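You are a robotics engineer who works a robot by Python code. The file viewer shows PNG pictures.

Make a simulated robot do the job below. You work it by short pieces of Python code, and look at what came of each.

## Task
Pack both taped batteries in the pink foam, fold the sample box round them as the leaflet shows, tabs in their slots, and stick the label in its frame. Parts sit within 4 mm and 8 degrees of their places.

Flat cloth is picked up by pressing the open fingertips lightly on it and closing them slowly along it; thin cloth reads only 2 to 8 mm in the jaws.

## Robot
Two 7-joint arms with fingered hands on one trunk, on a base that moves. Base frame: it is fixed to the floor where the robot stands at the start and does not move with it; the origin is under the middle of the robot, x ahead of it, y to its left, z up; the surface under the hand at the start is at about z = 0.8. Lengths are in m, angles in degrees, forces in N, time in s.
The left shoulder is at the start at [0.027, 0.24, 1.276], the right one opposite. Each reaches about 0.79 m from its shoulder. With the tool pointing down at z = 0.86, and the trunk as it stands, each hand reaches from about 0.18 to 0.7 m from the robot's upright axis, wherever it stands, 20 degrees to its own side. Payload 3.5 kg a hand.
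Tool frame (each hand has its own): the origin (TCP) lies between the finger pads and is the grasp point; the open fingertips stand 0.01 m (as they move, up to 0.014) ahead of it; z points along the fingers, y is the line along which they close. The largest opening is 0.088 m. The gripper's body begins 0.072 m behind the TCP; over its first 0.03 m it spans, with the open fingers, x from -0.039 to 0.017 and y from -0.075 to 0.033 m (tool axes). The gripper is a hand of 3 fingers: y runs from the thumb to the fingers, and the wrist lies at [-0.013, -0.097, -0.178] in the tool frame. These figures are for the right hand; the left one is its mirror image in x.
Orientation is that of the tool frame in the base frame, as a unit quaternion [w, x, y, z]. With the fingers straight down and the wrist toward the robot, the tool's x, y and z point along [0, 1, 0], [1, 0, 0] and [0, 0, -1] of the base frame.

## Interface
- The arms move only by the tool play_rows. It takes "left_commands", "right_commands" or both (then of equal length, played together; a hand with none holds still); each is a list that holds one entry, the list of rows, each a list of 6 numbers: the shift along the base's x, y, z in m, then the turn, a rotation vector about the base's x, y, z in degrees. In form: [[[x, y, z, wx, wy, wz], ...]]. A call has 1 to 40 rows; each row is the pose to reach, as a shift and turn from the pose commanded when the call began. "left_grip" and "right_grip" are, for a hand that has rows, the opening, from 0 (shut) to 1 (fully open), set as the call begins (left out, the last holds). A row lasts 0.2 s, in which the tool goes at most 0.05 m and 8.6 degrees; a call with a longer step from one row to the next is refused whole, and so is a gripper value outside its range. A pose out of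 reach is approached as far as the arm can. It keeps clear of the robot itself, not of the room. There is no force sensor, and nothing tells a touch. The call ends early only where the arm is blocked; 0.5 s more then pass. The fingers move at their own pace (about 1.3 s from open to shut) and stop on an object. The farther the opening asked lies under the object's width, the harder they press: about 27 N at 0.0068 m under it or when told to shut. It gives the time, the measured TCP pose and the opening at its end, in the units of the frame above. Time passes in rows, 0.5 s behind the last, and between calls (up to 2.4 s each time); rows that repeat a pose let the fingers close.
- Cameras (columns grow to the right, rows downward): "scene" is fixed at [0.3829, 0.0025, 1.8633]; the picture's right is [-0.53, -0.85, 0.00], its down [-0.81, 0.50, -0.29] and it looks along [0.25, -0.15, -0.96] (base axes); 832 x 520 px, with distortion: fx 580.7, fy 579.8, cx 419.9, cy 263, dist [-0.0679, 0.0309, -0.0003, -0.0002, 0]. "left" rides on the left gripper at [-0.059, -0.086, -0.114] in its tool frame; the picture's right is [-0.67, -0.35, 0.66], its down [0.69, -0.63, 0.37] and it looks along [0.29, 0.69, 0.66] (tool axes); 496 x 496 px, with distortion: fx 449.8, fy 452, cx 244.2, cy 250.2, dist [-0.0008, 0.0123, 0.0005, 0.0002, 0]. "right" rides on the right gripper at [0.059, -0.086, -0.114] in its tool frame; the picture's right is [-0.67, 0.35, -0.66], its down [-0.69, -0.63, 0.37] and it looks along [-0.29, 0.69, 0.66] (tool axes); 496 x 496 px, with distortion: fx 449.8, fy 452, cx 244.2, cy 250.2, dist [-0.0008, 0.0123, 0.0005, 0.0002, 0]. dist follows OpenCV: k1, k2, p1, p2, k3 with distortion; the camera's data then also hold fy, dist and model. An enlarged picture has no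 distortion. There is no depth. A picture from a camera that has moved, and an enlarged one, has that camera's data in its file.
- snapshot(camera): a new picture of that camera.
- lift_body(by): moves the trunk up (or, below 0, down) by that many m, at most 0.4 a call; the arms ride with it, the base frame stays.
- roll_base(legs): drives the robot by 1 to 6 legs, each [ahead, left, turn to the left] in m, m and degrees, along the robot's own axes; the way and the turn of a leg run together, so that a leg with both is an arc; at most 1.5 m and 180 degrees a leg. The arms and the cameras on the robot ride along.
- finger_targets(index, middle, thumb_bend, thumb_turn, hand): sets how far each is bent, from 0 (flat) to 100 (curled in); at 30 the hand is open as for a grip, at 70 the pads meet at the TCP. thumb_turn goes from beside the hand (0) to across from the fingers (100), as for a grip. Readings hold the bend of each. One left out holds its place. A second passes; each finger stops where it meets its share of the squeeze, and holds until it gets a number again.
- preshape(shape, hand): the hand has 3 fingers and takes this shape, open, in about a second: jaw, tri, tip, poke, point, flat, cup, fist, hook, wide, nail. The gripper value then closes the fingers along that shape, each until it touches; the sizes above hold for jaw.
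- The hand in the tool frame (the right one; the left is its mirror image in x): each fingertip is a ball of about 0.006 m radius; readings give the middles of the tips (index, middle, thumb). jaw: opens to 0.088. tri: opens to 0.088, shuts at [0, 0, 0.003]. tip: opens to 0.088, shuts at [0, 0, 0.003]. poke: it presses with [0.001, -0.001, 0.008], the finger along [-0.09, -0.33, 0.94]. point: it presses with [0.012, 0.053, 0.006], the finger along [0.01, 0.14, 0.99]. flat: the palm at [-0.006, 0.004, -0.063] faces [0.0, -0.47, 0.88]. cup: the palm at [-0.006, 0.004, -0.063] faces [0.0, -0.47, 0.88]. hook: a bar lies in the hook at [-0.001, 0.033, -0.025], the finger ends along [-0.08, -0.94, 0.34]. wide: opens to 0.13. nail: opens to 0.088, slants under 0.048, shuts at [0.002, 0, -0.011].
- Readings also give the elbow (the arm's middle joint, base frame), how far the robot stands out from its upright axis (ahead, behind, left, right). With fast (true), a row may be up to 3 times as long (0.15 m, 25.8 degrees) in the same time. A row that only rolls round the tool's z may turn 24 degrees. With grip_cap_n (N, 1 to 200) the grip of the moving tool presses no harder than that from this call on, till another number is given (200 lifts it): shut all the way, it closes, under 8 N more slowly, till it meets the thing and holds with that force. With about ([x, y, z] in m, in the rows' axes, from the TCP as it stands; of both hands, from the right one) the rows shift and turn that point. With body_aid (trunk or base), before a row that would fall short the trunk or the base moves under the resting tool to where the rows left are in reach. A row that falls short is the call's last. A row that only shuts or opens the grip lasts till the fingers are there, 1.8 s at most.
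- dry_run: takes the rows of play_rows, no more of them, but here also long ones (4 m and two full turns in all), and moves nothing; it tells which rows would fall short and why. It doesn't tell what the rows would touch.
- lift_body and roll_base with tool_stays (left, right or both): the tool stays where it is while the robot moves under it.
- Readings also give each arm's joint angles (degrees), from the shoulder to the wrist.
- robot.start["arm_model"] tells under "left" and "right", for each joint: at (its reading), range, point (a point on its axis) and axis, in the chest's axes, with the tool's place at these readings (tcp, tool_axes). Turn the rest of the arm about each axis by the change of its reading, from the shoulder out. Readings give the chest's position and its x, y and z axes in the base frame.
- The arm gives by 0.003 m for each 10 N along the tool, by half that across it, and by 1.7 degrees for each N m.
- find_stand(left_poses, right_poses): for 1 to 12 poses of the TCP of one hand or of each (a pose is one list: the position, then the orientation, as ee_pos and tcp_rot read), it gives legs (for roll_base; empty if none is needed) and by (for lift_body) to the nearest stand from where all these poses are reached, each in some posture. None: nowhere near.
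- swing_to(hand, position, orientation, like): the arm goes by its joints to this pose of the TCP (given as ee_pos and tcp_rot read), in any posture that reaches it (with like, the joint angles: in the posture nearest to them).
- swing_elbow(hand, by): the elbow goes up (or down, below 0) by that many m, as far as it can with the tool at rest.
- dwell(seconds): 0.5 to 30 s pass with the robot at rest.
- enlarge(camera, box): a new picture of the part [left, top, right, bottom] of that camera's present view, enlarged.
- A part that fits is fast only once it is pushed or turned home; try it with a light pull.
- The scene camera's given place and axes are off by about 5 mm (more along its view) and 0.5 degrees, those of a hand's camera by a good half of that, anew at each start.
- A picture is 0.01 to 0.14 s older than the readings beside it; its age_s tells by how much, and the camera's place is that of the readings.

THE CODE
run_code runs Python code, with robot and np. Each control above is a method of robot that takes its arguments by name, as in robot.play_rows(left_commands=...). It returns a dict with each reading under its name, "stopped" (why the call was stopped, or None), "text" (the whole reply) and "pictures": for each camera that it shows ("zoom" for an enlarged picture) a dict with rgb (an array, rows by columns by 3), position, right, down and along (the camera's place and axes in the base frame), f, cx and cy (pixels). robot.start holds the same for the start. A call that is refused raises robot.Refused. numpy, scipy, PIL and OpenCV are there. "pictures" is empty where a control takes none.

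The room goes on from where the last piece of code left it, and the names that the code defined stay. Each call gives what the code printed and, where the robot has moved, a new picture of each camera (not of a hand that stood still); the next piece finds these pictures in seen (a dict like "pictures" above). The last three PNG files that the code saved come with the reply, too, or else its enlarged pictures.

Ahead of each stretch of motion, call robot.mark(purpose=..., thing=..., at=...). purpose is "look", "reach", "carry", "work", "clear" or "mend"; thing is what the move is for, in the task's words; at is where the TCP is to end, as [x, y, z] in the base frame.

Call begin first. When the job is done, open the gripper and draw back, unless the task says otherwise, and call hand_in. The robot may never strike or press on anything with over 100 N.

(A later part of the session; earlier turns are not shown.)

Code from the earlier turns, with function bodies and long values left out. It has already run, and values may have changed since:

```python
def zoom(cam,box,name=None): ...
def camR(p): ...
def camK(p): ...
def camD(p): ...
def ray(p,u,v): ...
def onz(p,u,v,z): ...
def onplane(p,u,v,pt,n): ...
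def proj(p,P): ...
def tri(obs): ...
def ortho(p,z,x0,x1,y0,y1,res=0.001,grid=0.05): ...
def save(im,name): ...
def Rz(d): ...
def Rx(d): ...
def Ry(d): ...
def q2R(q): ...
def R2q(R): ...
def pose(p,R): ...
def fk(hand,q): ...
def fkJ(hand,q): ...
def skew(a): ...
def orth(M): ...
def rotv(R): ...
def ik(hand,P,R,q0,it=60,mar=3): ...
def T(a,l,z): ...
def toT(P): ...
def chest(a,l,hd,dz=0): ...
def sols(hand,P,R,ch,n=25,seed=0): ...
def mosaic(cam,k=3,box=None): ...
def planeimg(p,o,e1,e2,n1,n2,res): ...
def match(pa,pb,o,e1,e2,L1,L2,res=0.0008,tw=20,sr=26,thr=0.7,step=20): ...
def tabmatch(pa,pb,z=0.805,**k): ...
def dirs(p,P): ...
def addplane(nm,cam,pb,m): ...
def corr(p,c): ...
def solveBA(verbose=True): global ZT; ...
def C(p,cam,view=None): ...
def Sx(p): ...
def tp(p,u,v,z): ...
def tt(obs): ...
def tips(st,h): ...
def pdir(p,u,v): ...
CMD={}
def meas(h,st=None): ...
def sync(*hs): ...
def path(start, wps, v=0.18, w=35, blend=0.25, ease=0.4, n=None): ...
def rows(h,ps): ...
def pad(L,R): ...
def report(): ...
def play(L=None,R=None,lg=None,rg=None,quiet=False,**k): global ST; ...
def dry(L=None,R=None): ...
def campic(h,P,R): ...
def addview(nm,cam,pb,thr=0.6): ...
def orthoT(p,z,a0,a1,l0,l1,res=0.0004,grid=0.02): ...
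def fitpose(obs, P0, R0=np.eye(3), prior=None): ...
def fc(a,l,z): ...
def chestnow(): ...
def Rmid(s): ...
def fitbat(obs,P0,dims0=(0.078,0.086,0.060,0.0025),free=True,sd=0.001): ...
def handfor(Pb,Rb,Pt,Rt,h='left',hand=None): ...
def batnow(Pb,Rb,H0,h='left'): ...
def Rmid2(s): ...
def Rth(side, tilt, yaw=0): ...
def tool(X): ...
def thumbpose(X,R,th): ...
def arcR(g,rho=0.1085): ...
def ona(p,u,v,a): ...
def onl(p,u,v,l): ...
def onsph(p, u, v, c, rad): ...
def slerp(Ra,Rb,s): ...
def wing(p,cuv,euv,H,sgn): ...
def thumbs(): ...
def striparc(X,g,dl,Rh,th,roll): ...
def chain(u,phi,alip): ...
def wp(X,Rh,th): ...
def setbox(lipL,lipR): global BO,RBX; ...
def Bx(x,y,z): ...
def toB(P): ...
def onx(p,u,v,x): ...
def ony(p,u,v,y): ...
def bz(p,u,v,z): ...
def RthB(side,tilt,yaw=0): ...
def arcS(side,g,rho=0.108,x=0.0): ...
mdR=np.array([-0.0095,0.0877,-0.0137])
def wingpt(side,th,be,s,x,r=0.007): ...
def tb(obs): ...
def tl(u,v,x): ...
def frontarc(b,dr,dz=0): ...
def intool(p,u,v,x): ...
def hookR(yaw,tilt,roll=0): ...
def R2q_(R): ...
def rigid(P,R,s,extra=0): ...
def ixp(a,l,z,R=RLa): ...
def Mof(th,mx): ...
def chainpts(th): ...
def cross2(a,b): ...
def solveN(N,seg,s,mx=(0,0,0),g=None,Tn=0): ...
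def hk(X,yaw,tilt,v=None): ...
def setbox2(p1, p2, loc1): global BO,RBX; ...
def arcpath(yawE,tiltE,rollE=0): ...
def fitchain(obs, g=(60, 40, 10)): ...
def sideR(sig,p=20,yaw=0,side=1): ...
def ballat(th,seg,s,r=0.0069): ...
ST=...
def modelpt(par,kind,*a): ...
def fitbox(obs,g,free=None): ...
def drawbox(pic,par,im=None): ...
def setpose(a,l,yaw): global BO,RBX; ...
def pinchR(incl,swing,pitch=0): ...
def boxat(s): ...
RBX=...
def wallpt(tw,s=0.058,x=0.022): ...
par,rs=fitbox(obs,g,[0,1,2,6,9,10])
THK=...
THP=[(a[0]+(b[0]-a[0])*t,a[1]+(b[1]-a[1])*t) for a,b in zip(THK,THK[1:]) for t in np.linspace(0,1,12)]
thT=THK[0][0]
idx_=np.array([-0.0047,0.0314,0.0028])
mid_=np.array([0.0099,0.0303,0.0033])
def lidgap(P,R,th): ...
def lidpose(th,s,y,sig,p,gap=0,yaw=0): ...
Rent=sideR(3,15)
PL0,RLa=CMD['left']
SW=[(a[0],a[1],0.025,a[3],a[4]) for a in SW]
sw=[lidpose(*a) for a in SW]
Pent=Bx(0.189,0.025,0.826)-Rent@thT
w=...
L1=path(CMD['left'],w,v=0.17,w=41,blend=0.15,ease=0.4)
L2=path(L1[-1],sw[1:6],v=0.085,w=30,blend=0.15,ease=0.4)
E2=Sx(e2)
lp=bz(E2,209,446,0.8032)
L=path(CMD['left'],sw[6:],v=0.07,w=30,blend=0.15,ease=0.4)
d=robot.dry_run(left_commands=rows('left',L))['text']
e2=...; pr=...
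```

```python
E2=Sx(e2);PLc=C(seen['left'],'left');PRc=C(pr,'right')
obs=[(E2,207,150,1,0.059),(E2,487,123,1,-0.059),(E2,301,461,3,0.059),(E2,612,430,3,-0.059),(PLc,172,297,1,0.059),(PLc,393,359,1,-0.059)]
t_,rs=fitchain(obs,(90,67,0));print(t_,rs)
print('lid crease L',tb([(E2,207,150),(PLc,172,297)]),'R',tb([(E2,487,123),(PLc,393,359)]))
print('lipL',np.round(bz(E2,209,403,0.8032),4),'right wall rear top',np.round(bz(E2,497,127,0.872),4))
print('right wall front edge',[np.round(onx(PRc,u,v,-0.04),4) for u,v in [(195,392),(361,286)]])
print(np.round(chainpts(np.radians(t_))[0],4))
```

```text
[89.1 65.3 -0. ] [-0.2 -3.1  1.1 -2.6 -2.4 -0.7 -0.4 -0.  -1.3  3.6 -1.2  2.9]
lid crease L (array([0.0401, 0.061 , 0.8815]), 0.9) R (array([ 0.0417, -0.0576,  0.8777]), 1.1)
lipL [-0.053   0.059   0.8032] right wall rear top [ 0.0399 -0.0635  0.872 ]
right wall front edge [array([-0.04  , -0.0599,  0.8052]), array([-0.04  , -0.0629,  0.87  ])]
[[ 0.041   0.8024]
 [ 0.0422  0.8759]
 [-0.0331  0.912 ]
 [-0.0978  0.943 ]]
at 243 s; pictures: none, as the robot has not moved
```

```python
from scipy.optimize import brentq
def holdpose(elev,s=0.045,xf=0.0497,y=0.025,p=12):
    f=lambda sg: toB((lambda q:q[0]+q[1]@mid_)(lidpose((90,90-elev,0),s,y,sg,p)))[0]-xf
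    sg=brentq(f,5,60);return lidpose((90,90-elev,0),s,y,sg,p),sg
for e_ in (23,16,9,2):
    (P,R),sg=holdpose(e_);print(e_,round(sg,1),np.round(toB(P+R@thT),4),np.round(toB(P+R@mid_),4),np.round(toB(P+R@idx_),4))
PR0,RR0=CMD['right'];dirR=RR0[:,1]*[1,1,0];dirR/=np.linalg.norm(dirR);print('finger dir',np.round(dirR@RBX,3))
Rr=path((PR0,RR0),[(PR0+[0,0,0.0125],RR0,0.035),(PR0+[0,0,0.0135]-0.102*dirR,RR0,0.11)],blend=0.08,ease=0.3)
ys=[toB(P+R@mdR)[1] for P,R in Rr];k0=next(i for i,y in enumerate(ys) if y<-0.045)
for P,R in Rr: print(np.round(toB(P+R@mdR),4))
Ll=path(CMD['left'],[holdpose(e_)[0] for e_ in (20,16,9,2)],v=0.022,w=15,blend=0.1,ease=0.3)
L=[CMD['left']]*k0+Ll
L,Rr=pad(L,Rr);print(k0,len(Ll),len(L))
d=robot.dry_run(left_commands=rows('left',L),right_commands=rows('right',Rr))['text'];print(d[:400])
```

```text
23 31.8 [0.0023 0.025  0.8998] [0.0497 0.0323 0.8591] [0.0583 0.0304 0.8708]
16 28.0 [-0.0004  0.025   0.8949] [0.0497 0.0317 0.8574] [0.0575 0.0296 0.8696]
9 24.8 [-0.0024  0.025   0.8898] [0.0497 0.0311 0.8549] [0.0568 0.0289 0.8675]
2 22.6 [-0.0037  0.025   0.8844] [0.0497 0.0306 0.8516] [0.0563 0.0284 0.8645]
finger dir [0.406 0.914 0.   ]
[-0.0038  0.0163  0.8748]
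[-0.0038  0.0163  0.8811]
[-0.0076  0.0076  0.8851]
[-0.0165 -0.0123  0.8853]
[-0.0253 -0.0322  0.8855]
[-0.0342 -0.0521  0.8857]
[-0.0423 -0.0703  0.8859]
[-0.0452 -0.0769  0.886 ]
5 5 10
every row is in reach
left fingertips at the last pose, as now bent (base frame): [[0.506, -0.348, 0.867], [0.502, -0.343, 0.853], [0.45, -0.324, 0.886]]
right fingertips at the last pose, as now bent (base frame): [[0.351, -0.392, 0.891], [0.369, -0.4, 0.892], [0.305, -0.397, 0.894]]
at 243 s; pictures: scene
```

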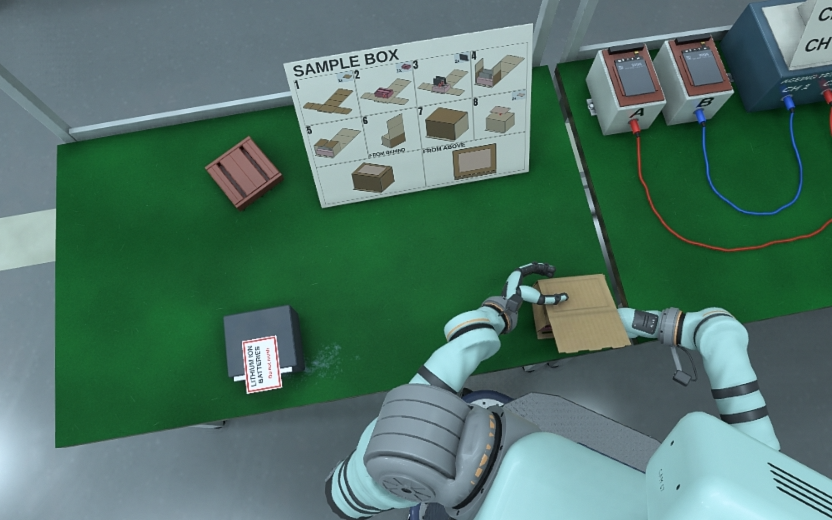

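```python
H23=holdpose(23)[0]
La=path(CMD['left'],[H23],n=2);Ll=path(H23,[holdpose(e_)[0] for e_ in (16,9,2)],v=0.02,w=15,blend=0.1,ease=0.3)
L=La+[H23]*3+Ll
Rr=Rr[:8]
robot.mark(purpose='work',thing='sample box lid (close it over the flaps)',at=[float(x) for x in L[-1][0]])
play(L=L,R=Rr)
e2=zoom('scene',[495,255,675,375],'a.png')
for h in ('left','right'): print(h,[np.round(toB(x),4) for x in tips(ST,h)])
print(ST['right_fingertips'])
```

```text
["left joints allow a turn about the tool's z of: [310.0, -70.0]", "right joints allow a turn about the tool's z of: [100.0, -190.0]"]
left T [ 0.5693 -0.1249  0.8747] err mm [-0.9  0.8  2.1] deg [0.1 0.1 0.3] w 0.0493 bend [48.0, 47.0, 48.0, 100.0] q [-22.4, 15.2, -17.3, 121.3, 28.6, -30.4, 94.1] elb [0.3  0.27 0.96]
right T [ 0.451  -0.2874  0.8363] err mm [ 0.4  1.3 -0.2] deg [ 0.1 -0.2 -0.4] w 0.0806 bend [0.0, 0.0, 32.0, 0.0] q [15.5, 27.5, -26.4, 95.2, 112.5, -82.9, -51.4] elb [ 0.1  -0.41  0.97]
left [array([0.0554, 0.0294, 0.8665]), array([0.0487, 0.0316, 0.8536]), array([-0.0045,  0.0263,  0.8856])]
right [array([-0.0652, -0.0771,  0.8894]), array([-0.0449, -0.0762,  0.8887]), array([-0.1039, -0.1011,  0.8939])]
[[0.0088, 0.0806, -0.0208], [-0.0093, 0.0886, -0.0162], [0.0341, 0.0483, -0.041]]
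at 246 s; pictures: scene, right, left, a.png
```

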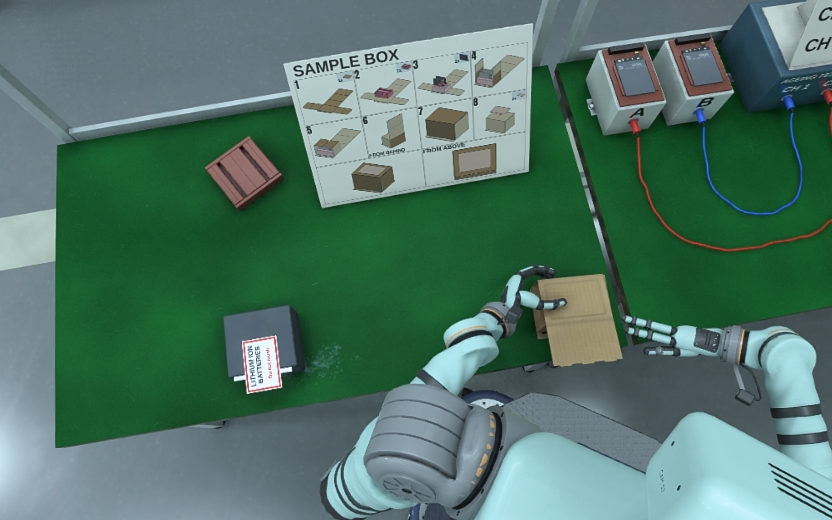

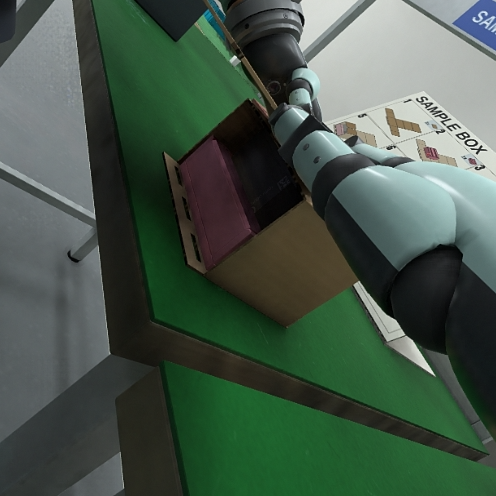

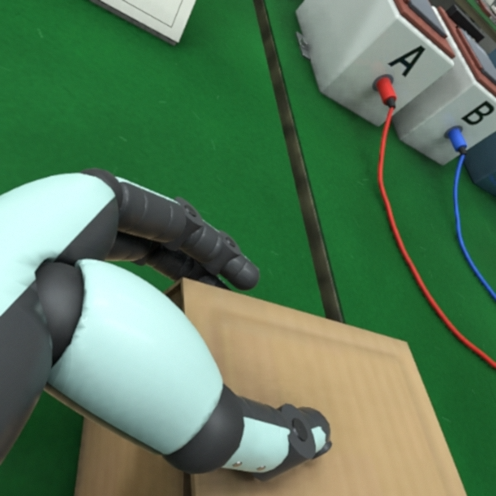

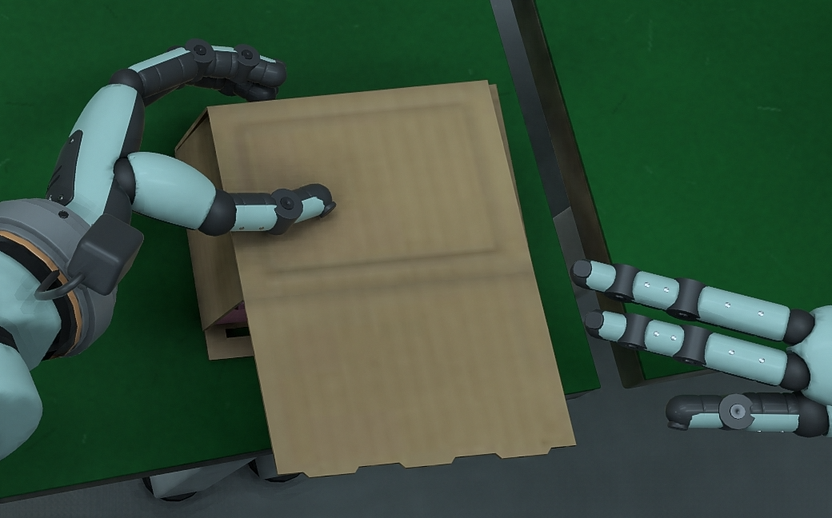

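```python
E2=Sx(e2);PLc=C(seen['left'],'left');PRc=C(seen['right'],'right')
z3=zoom('right',[150,40,370,340],'a.png')
obs=[(E2,208,107,1,0.059),(E2,488,80,1,-0.059),(E2,278,474,3,0.059),(E2,576,445,3,-0.059),(PLc,183,277,1,0.059),(PLc,406,341,1,-0.059)]
t_,rs=fitchain(obs,(90,87,0));print(t_,rs);print(np.round(chainpts(np.radians(t_))[0],4))
print('lid crease L',tb([(E2,208,107),(PLc,183,277)]),'R',tb([(E2,488,80),(PLc,406,341)]))
print('lipL',np.round(bz(E2,209,360,0.8032),4),'right wall rear top',np.round(bz(E2,497,85,0.872),4))
```

```text
[89.7 83.7  0. ] [-0.9 -1.4  0.2 -0.8 -1.3 -0.7 -0.3 -0.8 -1.   1.8  0.8  2.1]
[[ 0.041   0.8024]
 [ 0.0414  0.8759]
 [-0.0416  0.8855]
 [-0.1128  0.8937]]
lid crease L (array([0.0405, 0.0595, 0.8779]), 0.4) R (array([ 0.0416, -0.0587,  0.876 ]), 0.6)
lipL [-0.053   0.059   0.8032] right wall rear top [ 0.0395 -0.0635  0.872 ]
at 246 s; pictures: a.png
```

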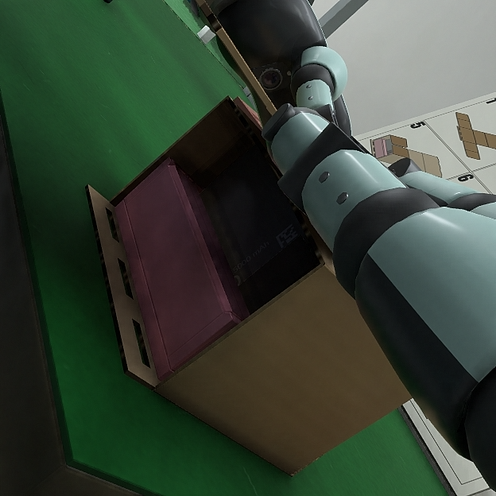

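```python
mdF=np.array([-0.0093,0.0886,-0.0158])
PR0,RR0=CMD['right']
def rp(x,y,z,v=None,R=None):
    p=thumbpose(Bx(x,y,z),RR0 if R is None else R,mdF);return p+((v,) if v else ())
def frontpt(t,h,s,y=0.012):
    t=np.radians(t);c=np.array([-0.042,0.8765+h])+s*np.array([-np.cos(t),-np.sin(t)])+0.0069*np.array([-np.sin(t),np.cos(t)]);return (c[0],y,c[1])
print(np.round(toB(PR0+RR0@mdF),4))
Ra=path((PR0,RR0),[rp(-0.02,-0.080,0.870,0.08),rp(-0.010,-0.078,0.862,0.06),rp(-0.010,-0.0655,0.862,0.025)],blend=0.12,ease=0.3)
FA=[(-4,0.005,0.060),(12,0.001,0.0585),(28,0,0.0565),(44,0,0.0545),(58,0.002,0.0525),(70,0.005,0.0505),(82,0.006,0.0485)]
Rb=path(Ra[-1],[rp(-0.016,-0.080,0.866,0.06),rp(-0.045,-0.080,0.905,0.12),rp(-0.085,-0.03,0.912,0.14),rp(-0.100,0.010,0.905,0.10)]+[rp(*frontpt(*f),0.055) for f in FA],blend=0.15,ease=0.4)
Rr=Ra+Rb
for P,R in Rr: print(np.round(toB(P+R@mdF),4))
L=path(CMD['left'],[(CMD['left'][0]+[0,0,-0.002],CMD['left'][1])],n=3)
L=[CMD['left']]*len(Ra)+L
L,Rr=pad(L,Rr)
d=robot.dry_run(left_commands=rows('left',L),right_commands=rows('right',Rr))['text'];print(len(Rr),d[:600])
```

```text
[-0.0454 -0.0769  0.8883]
[-0.0421 -0.0773  0.8859]
[-0.0324 -0.0785  0.8789]
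[-0.0214 -0.0796  0.871 ]
[-0.013  -0.0785  0.8644]
[-0.01   -0.0751  0.862 ]
[-0.01   -0.0706  0.862 ]
[-0.01   -0.0668  0.862 ]
[-0.01   -0.0655  0.862 ]
[-0.011  -0.0679  0.8627]
[-0.0142 -0.075   0.865 ]
[-0.0233 -0.0798  0.8759]
[-0.0367 -0.0798  0.8936]
[-0.0513 -0.0716  0.9055]
[-0.0674 -0.052   0.9089]
[-0.0825 -0.0321  0.9111]
[-0.0909 -0.0142  0.9092]
[-0.0973  0.0026  0.906 ]
[-0.1006  0.0108  0.899 ]
[-0.1012  0.0119  0.889 ]
[-0.1009  0.012   0.8788]
[-0.0993  0.012   0.8687]
[-0.0959  0.012   0.8589]
[-0.0908  0.012   0.8502]
[-0.084   0.012   0.8428]
[-0.0751  0.012   0.8381]
[-0.0653  0.012   0.8364]
[-0.058   0.012   0.8357]
[-0.0556  0.012   0.8354]
28 every row is in reach
left fingertips at the last pose, as now bent (base frame): [[0.506, -0.348, 0.865], [0.502, -0.343, 0.851], [0.45, -0.324, 0.883]]
right fingertips at the last pose, as now bent (base frame): [[0.38, -0.308, 0.838], [0.399, -0.316, 0.837], [0.335, -0.313, 0.841]]
at 246 s; pictures: scene
```

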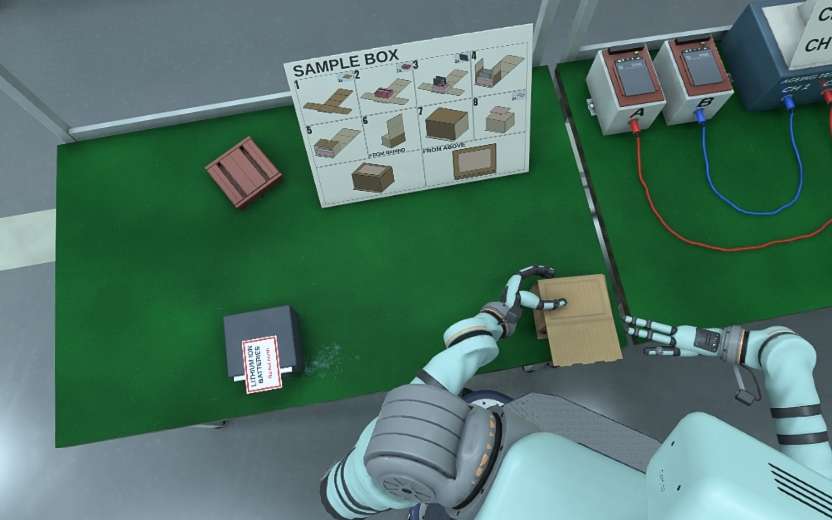

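```python
robot.mark(purpose='work',thing='sample box front (fold it down)',at=[float(x) for x in Rr[-1][0]])
play(L=L,R=Rr)
e2=zoom('scene',[495,255,675,375],'a.png')
z3=zoom('right',[60,100,360,400],'b.png')
for h in ('left','right'): print(h,[np.round(toB(x),4) for x in tips(ST,h)])
print(ST['right_fingertips'])
```

```text
["left joints allow a turn about the tool's z of: [310.0, -70.0]", "right joints allow a turn about the tool's z of: [70.0, -300.0]"]
left T [ 0.5702 -0.122   0.8733] err mm [-0.   3.8  2.7] deg [ 0.  -0.3  0.3] w 0.0496 bend [48.0, 46.0, 48.0, 100.0] q [-22.5, 15.5, -17.4, 120.9, 28.3, -29.4, 93.6] elb [0.3  0.27 0.96]
right T [ 0.446  -0.1996  0.784 ] err mm [ 0.1 -0.3  0.3] deg [-0.  -0.2 -0.1] w 0.0806 bend [0.0, 1.0, 32.0, 0.0] q [9.4, 18.1, -33.2, 93.9, 98.4, -74.8, -55.8] elb [ 0.1  -0.35  0.94]
left [array([0.0561, 0.0323, 0.8654]), array([0.0516, 0.0343, 0.8532]), array([-0.0041,  0.0294,  0.8848])]
right [array([-0.0759,  0.0104,  0.8369]), array([-0.0551,  0.0121,  0.8349]), array([-0.1144, -0.0138,  0.8415])]
[[0.0088, 0.0806, -0.0208], [-0.0095, 0.0887, -0.0147], [0.0341, 0.0483, -0.041]]
at 252 s; pictures: scene, right, a.png, b.png
```

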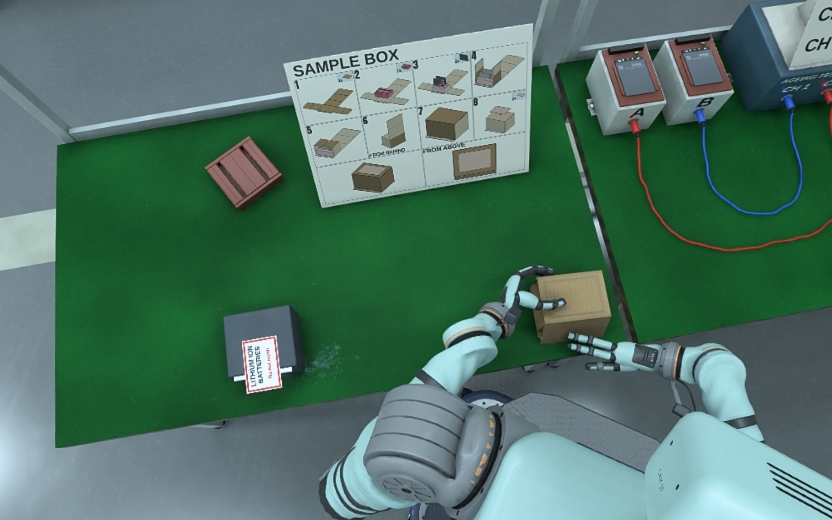

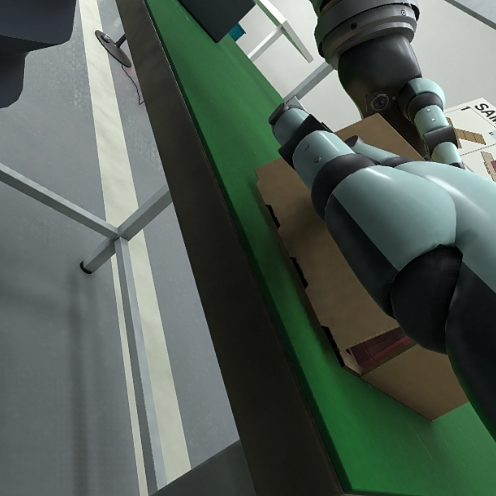

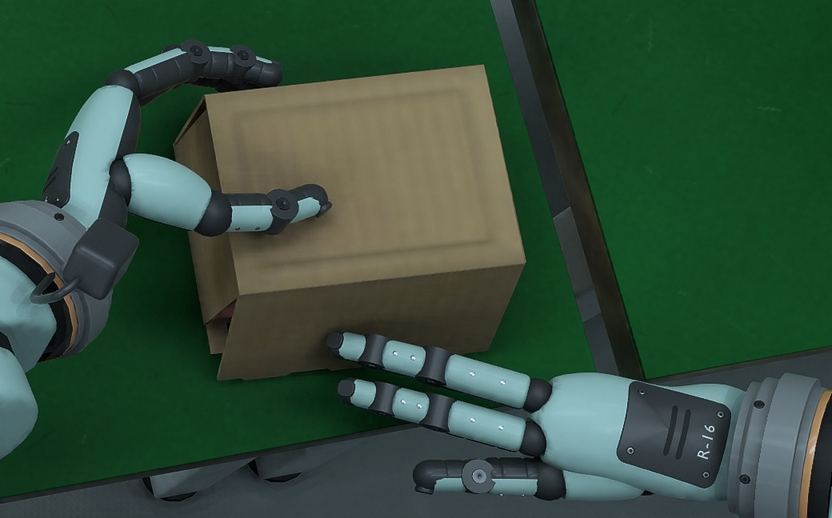

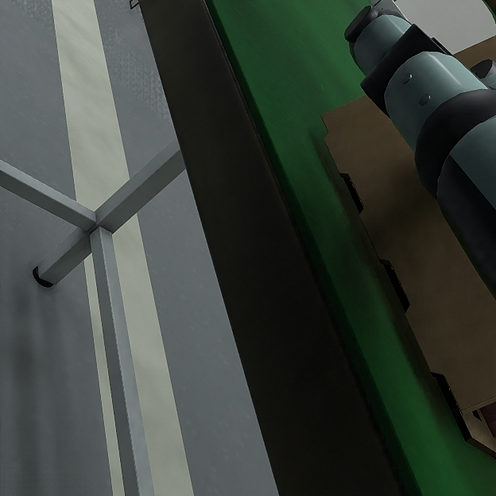

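```python
E2=Sx(e2);PRc=C(seen['right'],'right');pl=robot.snapshot(camera='left')['pictures']['left'];PLc=C(pl,'left')
z4=zoom('right',[300,300,450,450],'b.png');save(pl['rgb'],'c.png')
obs=[(E2,205,95,'ch',1,0.059),(E2,484,65,'ch',1,-0.059),(E2,238,295,'ch',2,0.059),(E2,526,263,'ch',2,-0.059),(E2,218,380,'ch',3,0.059),(E2,490,350,'ch',3,-0.059),(E2,174,146,'ch',0,0.059),(E2,211,354,'base',-0.0528,0.059),
(PRc,258,168,'ch',3,0.059),(PRc,346,349,'ch',3,-0.059),(PRc,378,112,'ch',2,0.059),(PRc,361,377,'base',-0.04,-0.059),(PRc,432,420,'ch',0,-0.059)]
g=par.copy();g[6:9]=[88,88,75];par,rs=fitbox(obs,g,[0,1,2,6,7,8]);print(np.round(par,4));print(rs.tolist())
print(np.round(chainpts(np.radians(par[6:9]))[0],4))
print('front crease L',tb([(E2,238,295),(PRc,378,112)]),'end L',tb([(E2,218,380),(PRc,258,168)]),'end R',tb([(E2,490,350),(PRc,346,349)]))
print('box shift',np.round(toB(T(par[0],par[1],0)),4))
save(drawbox(E2,par),'a.png')
```

```text
[ 0.5458 -0.1544 -2.577   0.      0.      0.     88.0235 92.9494 69.1914 93.0562 92.0442]
[[0.2, 0.3], [0.6, -0.1], [0.7, -0.5], [0.0, -0.7], [0.0, -0.3], [-0.5, -0.6], [0.6, -0.1], [0.3, 0.3], [-1.4, -0.3], [-1.4, -0.1], [1.1, -0.7], [0.8, -1.3], [1.2, -1.0]]
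[[ 0.041   0.8024]
 [ 0.0435  0.8759]
 [-0.04    0.8744]
 [-0.0643  0.807 ]]
front crease L (array([-0.0381,  0.0582,  0.8738]), 0.2) end L (array([-0.062 ,  0.0571,  0.8082]), 0.8) end R (array([-0.0608, -0.0611,  0.8085]), 0.6)
box shift [ 0.0029 -0.0006  0.    ]
at 252 s; pictures: b.png, c.png, a.png
```

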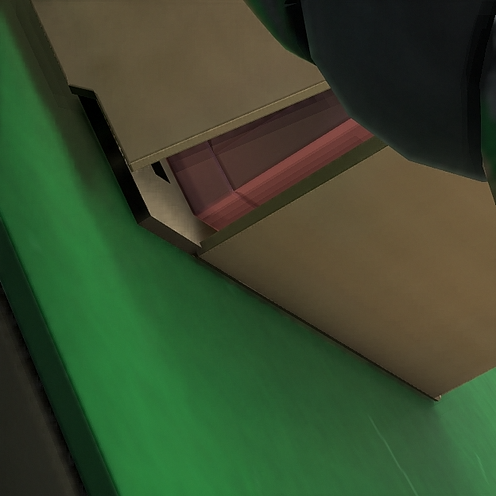

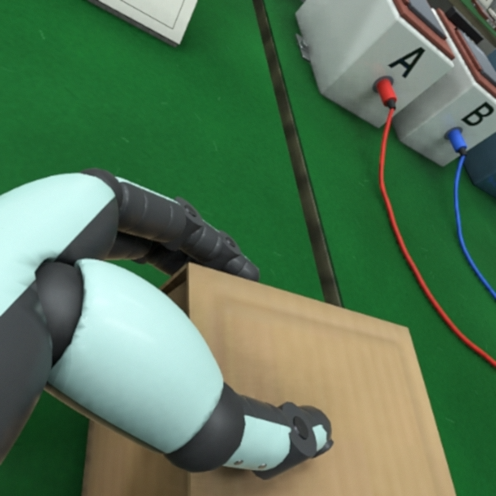

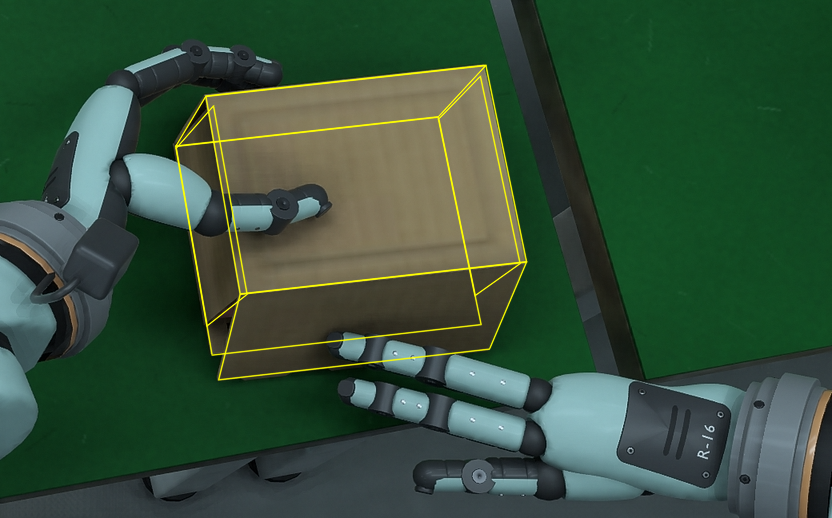

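```python
setpose(*par[:3])
print('finger',np.round(toB(tips(ST,'right')[1]),4),'seen',np.round(bz(E2,335,343,0.837),4))
PR0,RR0=CMD['right']
Rr=path((PR0,RR0),[(PR0+RBX@[0.0035,0,0.005],RR0),(PR0+RBX@[0.007,0,0.009],RR0)],v=0.015,blend=0.1,ease=0.3)
robot.mark(purpose='work',thing='sample box front (lift its tabs over the lip)',at=[float(x) for x in Rr[-1][0]])
play(R=Rr)
e2=zoom('scene',[495,255,675,375],'a.png')
z4=zoom('right',[280,280,450,450],'b.png')
for h in ('left','right'): print(h,[np.round(toB(x),4) for x in tips(ST,h)])
```

```text
finger [-0.0578  0.0136  0.8349] seen [-0.0587  0.0142  0.837 ]
["right joints allow a turn about the tool's z of: [70.0, -310.0]"]
left T [ 0.5702 -0.1219  0.8733] err mm [0.  3.9 2.7] deg [ 0.  -0.3  0.3] w 0.049 bend [48.0, 47.0, 47.0, 99.0] q [-22.5, 15.5, -17.3, 121.0, 28.4, -29.5, 93.6] elb [0.3  0.27 0.96]
right T [ 0.4523 -0.1998  0.794 ] err mm [-0.6 -0.3  1.3] deg [-0.1 -0.2 -0.1] w 0.0806 bend [0.0, 0.0, 32.0, 0.0] q [10.8, 18.2, -33.3, 94.4, 98.4, -74.9, -53.9] elb [ 0.1  -0.35  0.94]
left [array([0.0538, 0.0321, 0.8654]), array([0.0483, 0.0344, 0.8537]), array([-0.0063,  0.0288,  0.8846])]
right [array([-0.0723,  0.0125,  0.8468]), array([-0.0522,  0.0141,  0.8475]), array([-0.1113, -0.0111,  0.8514])]
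at 253 s; pictures: scene, right, a.png, b.png
```

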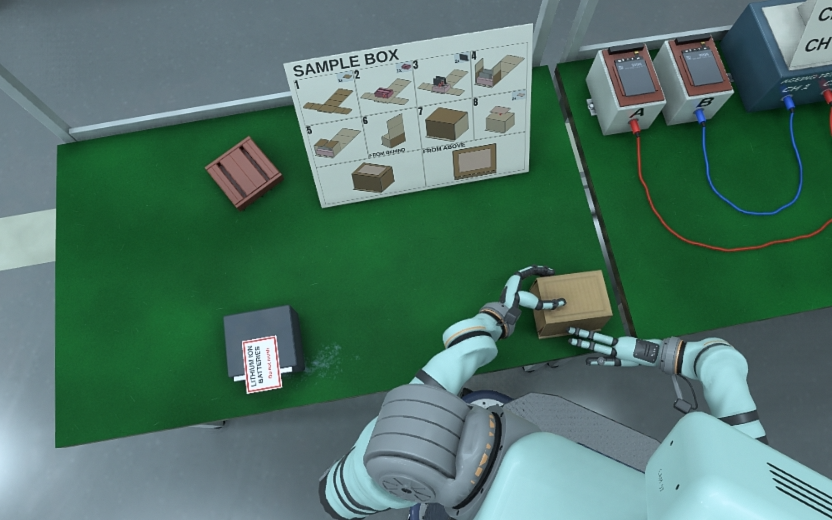

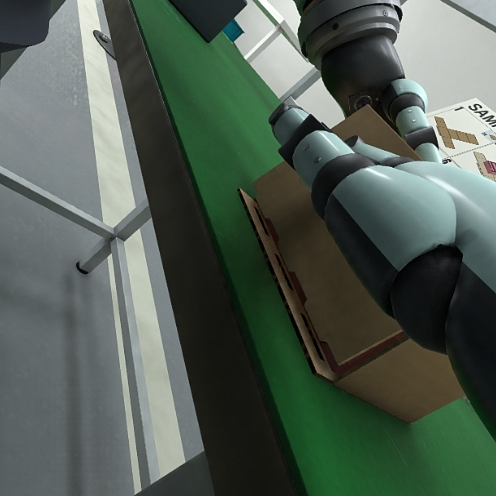

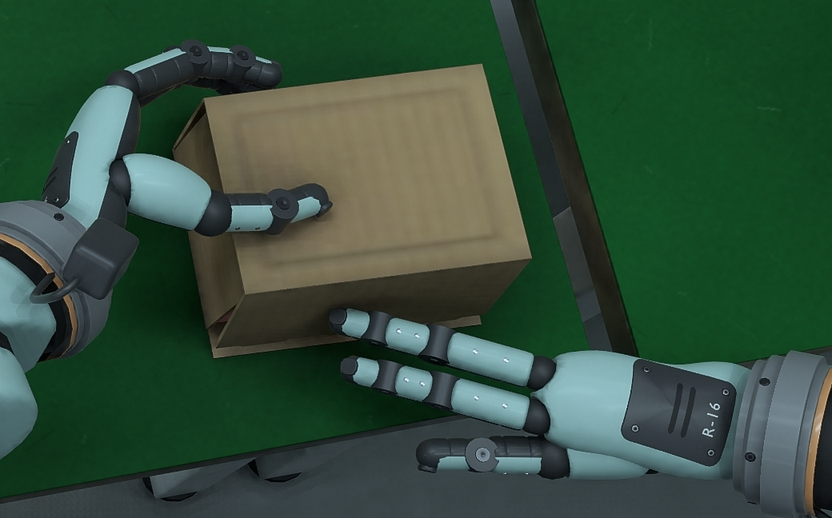

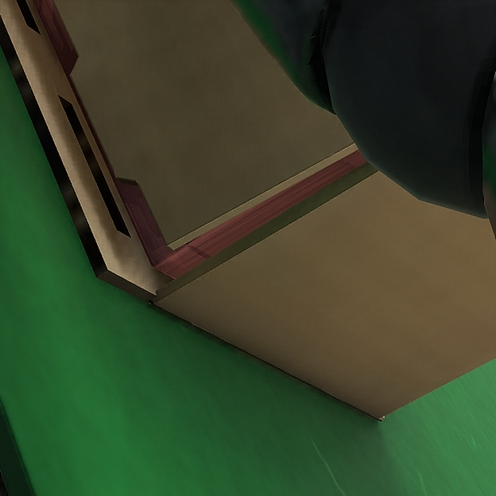

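```python
E2=Sx(e2);PRc=C(seen['right'],'right');Z4=C(z4,'right')
obs=[(E2,204,98,'ch',1,0.059),(E2,482,64,'ch',1,-0.059),(E2,244,293,'ch',2,0.059),(E2,532,258,'ch',2,-0.059),(E2,218,347,'ch',3,0.059),(E2,173,150,'ch',0,0.059),(E2,213,358,'base',-0.0528,0.059),(E2,481,324,'base',-0.0528,-0.059),
(PRc,255,181,'ch',3,0.059),(Z4,172,249,'ch',3,-0.059),(PRc,372,106,'ch',2,0.059),(Z4,106,269,'base',-0.0528,-0.059),(PRc,240,189,'base',-0.0528,0.059),(Z4,382,418,'ch',0,-0.059)]
g=par.copy();g[6:9]=[88,88,85];par,rs=fitbox(obs,g,[0,1,2,6,7,8]);print(np.round(par,4));print(rs.tolist())
setpose(*par[:3]);print(np.round(chainpts(np.radians(par[6:9]))[0],4))
print('front crease L',tb([(E2,244,293),(PRc,372,106)]),'end L',tb([(E2,218,347),(PRc,255,181)]))
print('on right edge plane: shoulder out',np.round(ony(Z4,167,245,-0.059),4),'in',np.round(ony(Z4,173,250,-0.059),4),'lip',np.round(ony(Z4,106,269,-0.059),4),'wall front',np.round(ony(Z4,160,295,-0.06),4))
print('tab corner',np.round(ony(Z4,116,178,-0.046),4),'slot',[np.round(bz(Z4,u,v,0.8032),4) for u,v in [(119,229),(131,238),(59,95),(71,103)]])
for h in ('left','right'): print(h,[np.round(toB(x),4) for x in tips(ST,h)])
```

```text
[ 0.5447 -0.154  -1.9399  0.      0.      0.     87.4417 88.4978 85.469  93.0562 92.0442]
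[[-0.1, 0.2], [0.6, 0.2], [0.0, -0.3], [-0.1, -0.6], [-1.2, 0.6], [0.5, -0.1], [-0.0, 0.3], [0.2, 0.5], [0.1, 0.4], [0.8, -0.6], [-0.8, -0.2], [1.1, 0.3], [0.4, -0.5], [0.8, -0.2]]
[[ 0.041   0.8024]
 [ 0.0443  0.8758]
 [-0.039   0.8817]
 [-0.0497  0.8108]]
front crease L (array([-0.039 ,  0.0588,  0.8826]), 0.5) end L (array([-0.0499,  0.0582,  0.8118]), 0.7)
on right edge plane: shoulder out [-0.0511 -0.059   0.8105] in [-0.0492 -0.059   0.8103] lip [-0.0543 -0.059   0.8029] wall front [-0.0428 -0.06    0.804 ]
tab corner [-0.0496 -0.046   0.8075] slot [array([-0.0449, -0.0499,  0.8032]), array([-0.042 , -0.0504,  0.8032]), array([-0.0453, -0.0265,  0.8032]), array([-0.0419, -0.0265,  0.8032])]
left [array([0.0553, 0.0312, 0.8654]), array([0.0498, 0.0335, 0.8537]), array([-0.0048,  0.0286,  0.8846])]
right [array([-0.0711,  0.013 ,  0.8468]), array([-0.0509,  0.0144,  0.8475]), array([-0.1103, -0.0102,  0.8514])]
at 253 s; pictures: none, as the robot has not moved
```

```python
PR0,RR0=CMD['right'];PL0,RLa=CMD['left']
Rr=path((PR0,RR0),[(PR0+RBX@[0.003,0,-0.002],RR0)],n=3)
L=path((PL0,RLa),[(PL0+RBX@[-0.001,0,-0.001],RLa)],n=3)
robot.mark(purpose='work',thing='sample box front (bring the tabs over their slots)',at=[float(x) for x in Rr[-1][0]])
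play(L=L,R=Rr)
e2=zoom('scene',[495,255,675,375],'a.png')
z4=zoom('right',[280,280,450,450],'b.png')
for h in ('left','right'): print(h,[np.round(toB(x),4) for x in tips(ST,h)])
```

```text
["left joints allow a turn about the tool's z of: [300.0, -70.0]", "right joints allow a turn about the tool's z of: [70.0, -310.0]"]
left T [ 0.5695 -0.1242  0.8716] err mm [0.3 1.5 2. ] deg [-0.  -0.4  0.4] w 0.049 bend [48.0, 48.0, 47.0, 100.0] q [-22.5, 15.3, -17.5, 120.7, 28.2, -29.2, 93.4] elb [0.3  0.26 0.96]
right T [ 0.4572 -0.2006  0.7914] err mm [ 1.3 -0.9  0.7] deg [-0.1 -0.3  0. ] w 0.0806 bend [0.0, 0.0, 32.0, 0.0] q [11.4, 17.7, -33.3, 93.2, 98.6, -74.9, -54.5] elb [ 0.11 -0.36  0.94]
left [array([0.0546, 0.0288, 0.8637]), array([0.0491, 0.0311, 0.852 ]), array([-0.0054,  0.0262,  0.8825])]
right [array([-0.0664,  0.0124,  0.8443]), array([-0.0475,  0.0126,  0.8452]), array([-0.1055, -0.0108,  0.8488])]
at 255 s; pictures: scene, right, a.png, b.png
```

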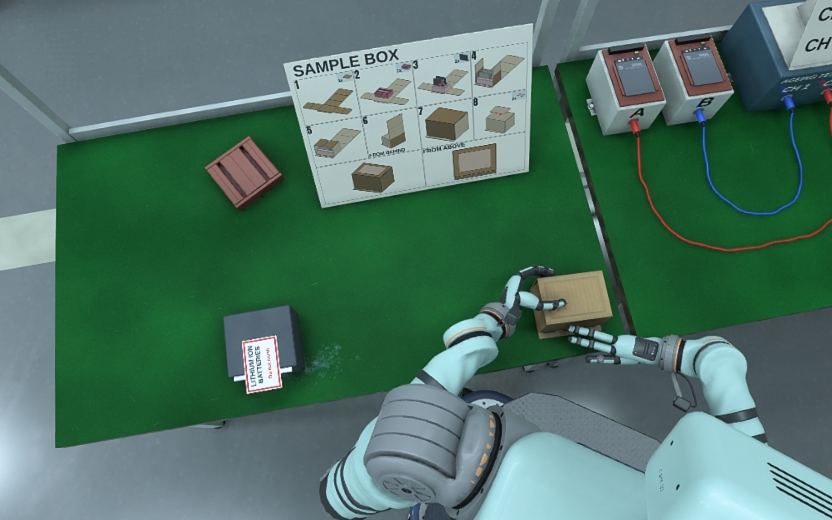

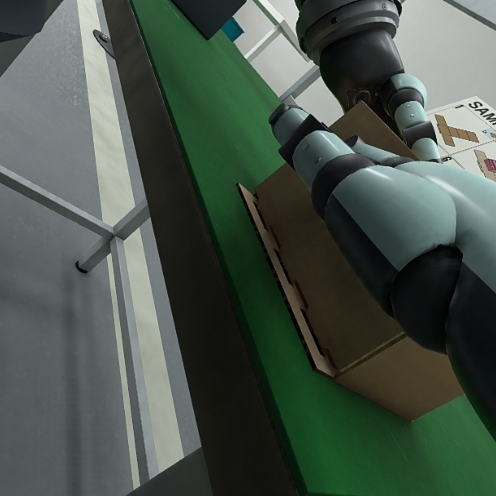

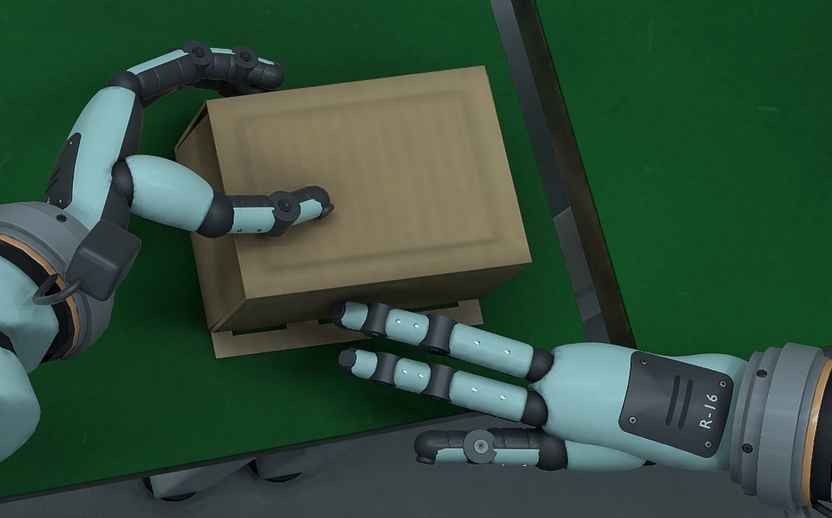

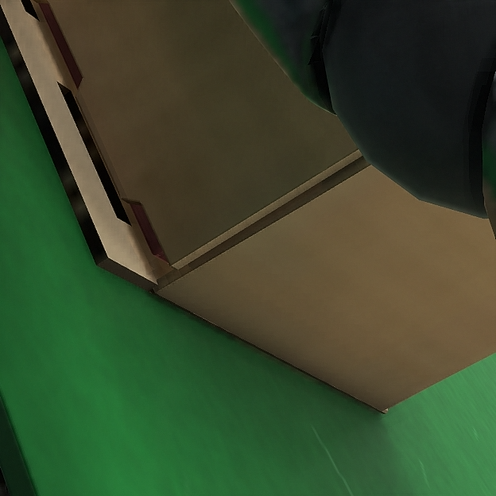

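```python
PR0,RR0=CMD['right'];PL0,RLa=CMD['left']
Rr=path((PR0,RR0),[(PR0+RBX@[0.0,0,-0.009],RR0)],n=4)
L=path((PL0,RLa),[(PL0+RBX@[0,0,-0.006],RLa)],n=4)
robot.mark(purpose='work',thing='sample box tabs (press them into their slots)',at=[float(x) for x in Rr[-1][0]])
play(L=L,R=Rr)
e2=zoom('scene',[495,255,675,375],'a.png')
z4=zoom('right',[250,250,450,450],'b.png')
for h in ('left','right'): print(h,[np.round(toB(x),4) for x in tips(ST,h)])
```

```text
["left joints allow a turn about the tool's z of: [310.0, -80.0]", "right joints allow a turn about the tool's z of: [70.0, -310.0]"]
left T [ 0.5687 -0.1246  0.8674] err mm [-0.6  1.1  3.8] deg [-0.2 -0.4  0.5] w 0.0507 bend [48.0, 47.0, 47.0, 98.0] q [-22.4, 15.6, -17.7, 119.5, 28.2, -27.6, 92.9] elb [0.3  0.27 0.95]
right T [ 0.4553 -0.2019  0.7829] err mm [-0.6 -2.3  1.2] deg [ 0.2 -0.5 -0.1] w 0.0806 bend [0.0, 0.0, 32.0, 0.0] q [11.1, 17.2, -33.1, 91.4, 99.0, -74.5, -56.8] elb [ 0.11 -0.35  0.94]
left [array([0.0538, 0.0285, 0.8595]), array([0.0483, 0.0308, 0.8478]), array([-0.0063,  0.0249,  0.8819])]
right [array([-0.0683,  0.0106,  0.8362]), array([-0.0476,  0.0128,  0.8401]), array([-0.1075, -0.0125,  0.8404])]
at 256 s; pictures: scene, right, left, a.png, b.png
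```

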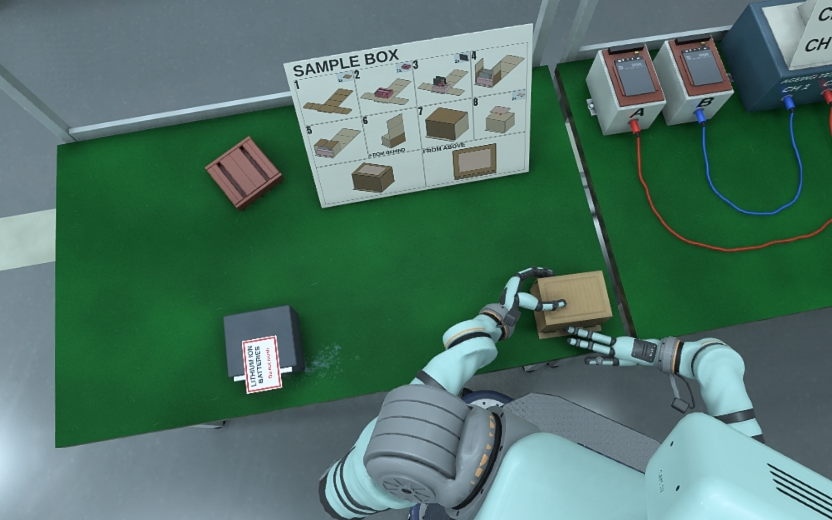

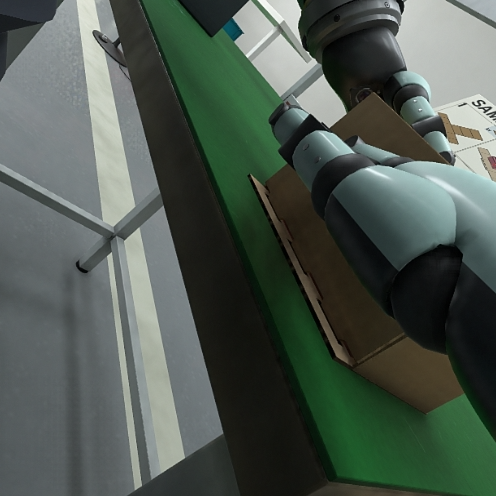

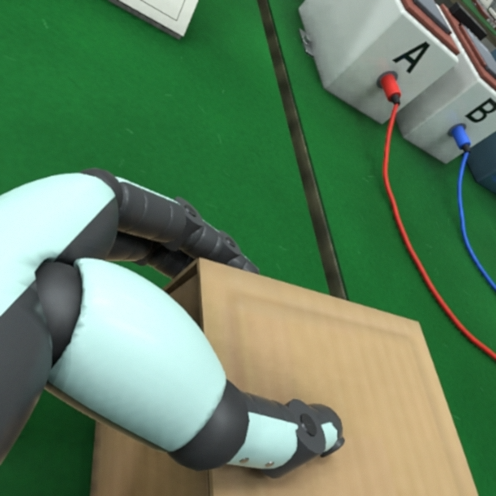

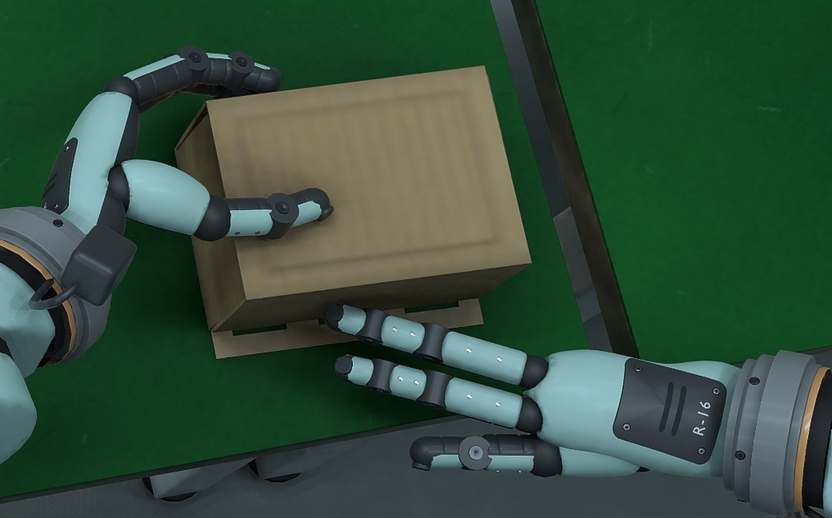

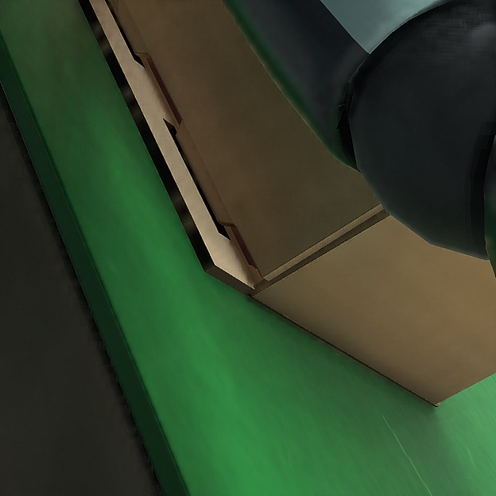

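```python
z5=zoom('right',[300,280,390,370],'a.png')
z6=zoom('right',[235,160,325,250],'b.png')
e5=zoom('scene',[530,310,615,345],'c.png')
Z4=C(z4,'right');E2=Sx(e2)
print('shoulder',np.round(ony(Z4,262,276,-0.059),4),np.round(ony(Z4,266,280,-0.059),4),'lip',np.round(ony(Z4,213,264,-0.059),4),'wall front',np.round(ony(Z4,254,289,-0.06),4))
```

```text
shoulder [-0.0391 -0.059   0.8044] [-0.0373 -0.059   0.8042] lip [-0.0501 -0.059   0.8017] wall front [-0.0389 -0.06    0.8023]
at 256 s; pictures: a.png, b.png, c.png
```

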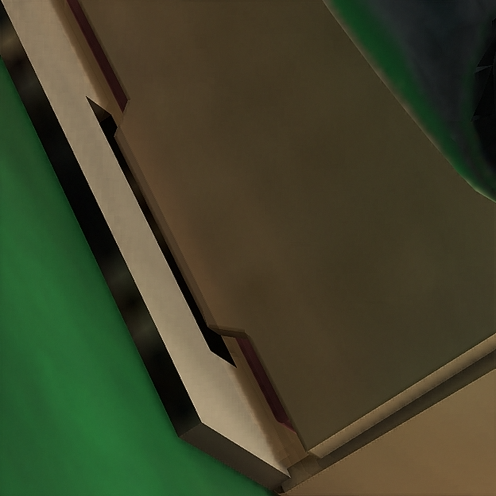

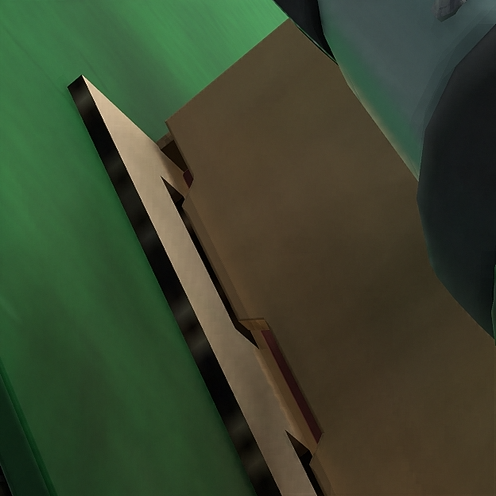

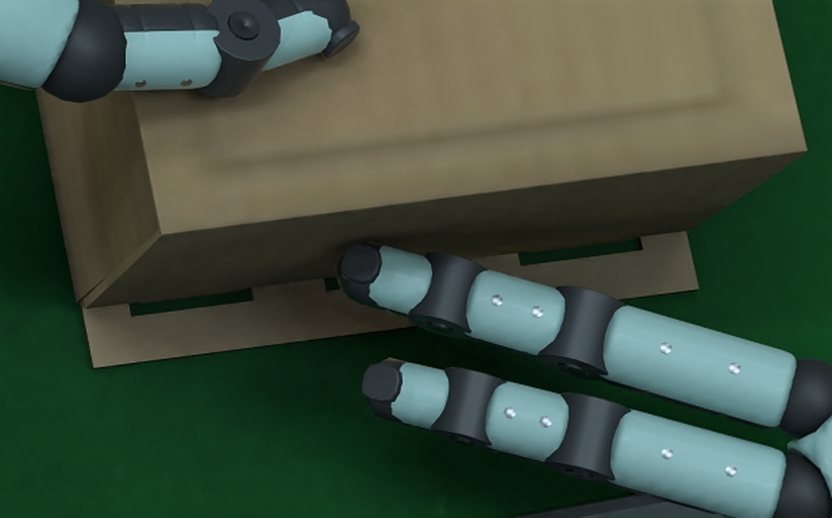

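```python
PR0,RR0=CMD['right'];PL0,RLa=CMD['left']
Rr=path((PR0,RR0),[(PR0+RBX@[-0.0005,0,0.002],RR0),(PR0+RBX@[-0.0025,0,0.002],RR0)],n=6,blend=0.05)
L=path((PL0,RLa),[(PL0+RBX@[0,0,0.0025],RLa)],n=2)
robot.mark(purpose='work',thing='sample box tabs (ease them into their slots)',at=[float(x) for x in Rr[-1][0]])
play(L=L,R=Rr)
z5=zoom('right',[295,280,385,370],'a.png')
e5=zoom('scene',[530,310,615,345],'c.png')
for h in ('left','right'): print(h,[np.round(toB(x),4) for x in tips(ST,h)])
```

```text
["left joints allow a turn about the tool's z of: [300.0, -80.0]", "right joints allow a turn about the tool's z of: [70.0, -310.0]"]
left T [ 0.568  -0.1234  0.8693] err mm [-1.2  2.3  3.2] deg [-0.1 -0.   0.4] w 0.0511 bend [48.0, 47.0, 46.0, 100.0] q [-22.7, 15.4, -17.7, 120.2, 28.3, -28.4, 93.1] elb [0.3  0.26 0.95]
right T [ 0.4542 -0.2008  0.7845] err mm [ 0.8 -1.2  0.8] deg [-0.  -0.2 -0.1] w 0.0806 bend [0.0, 2.0, 32.0, 0.0] q [10.9, 17.6, -33.3, 92.2, 98.6, -74.4, -55.9] elb [ 0.1  -0.35  0.94]
left [array([0.053 , 0.0295, 0.8612]), array([0.0475, 0.0318, 0.8495]), array([-0.0079,  0.0264,  0.8808])]
right [array([-0.0691,  0.012 ,  0.8375]), array([-0.0493,  0.0106,  0.8361]), array([-0.1083, -0.0112,  0.842 ])]
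at 258 s; pictures: scene, a.png, c.png
```

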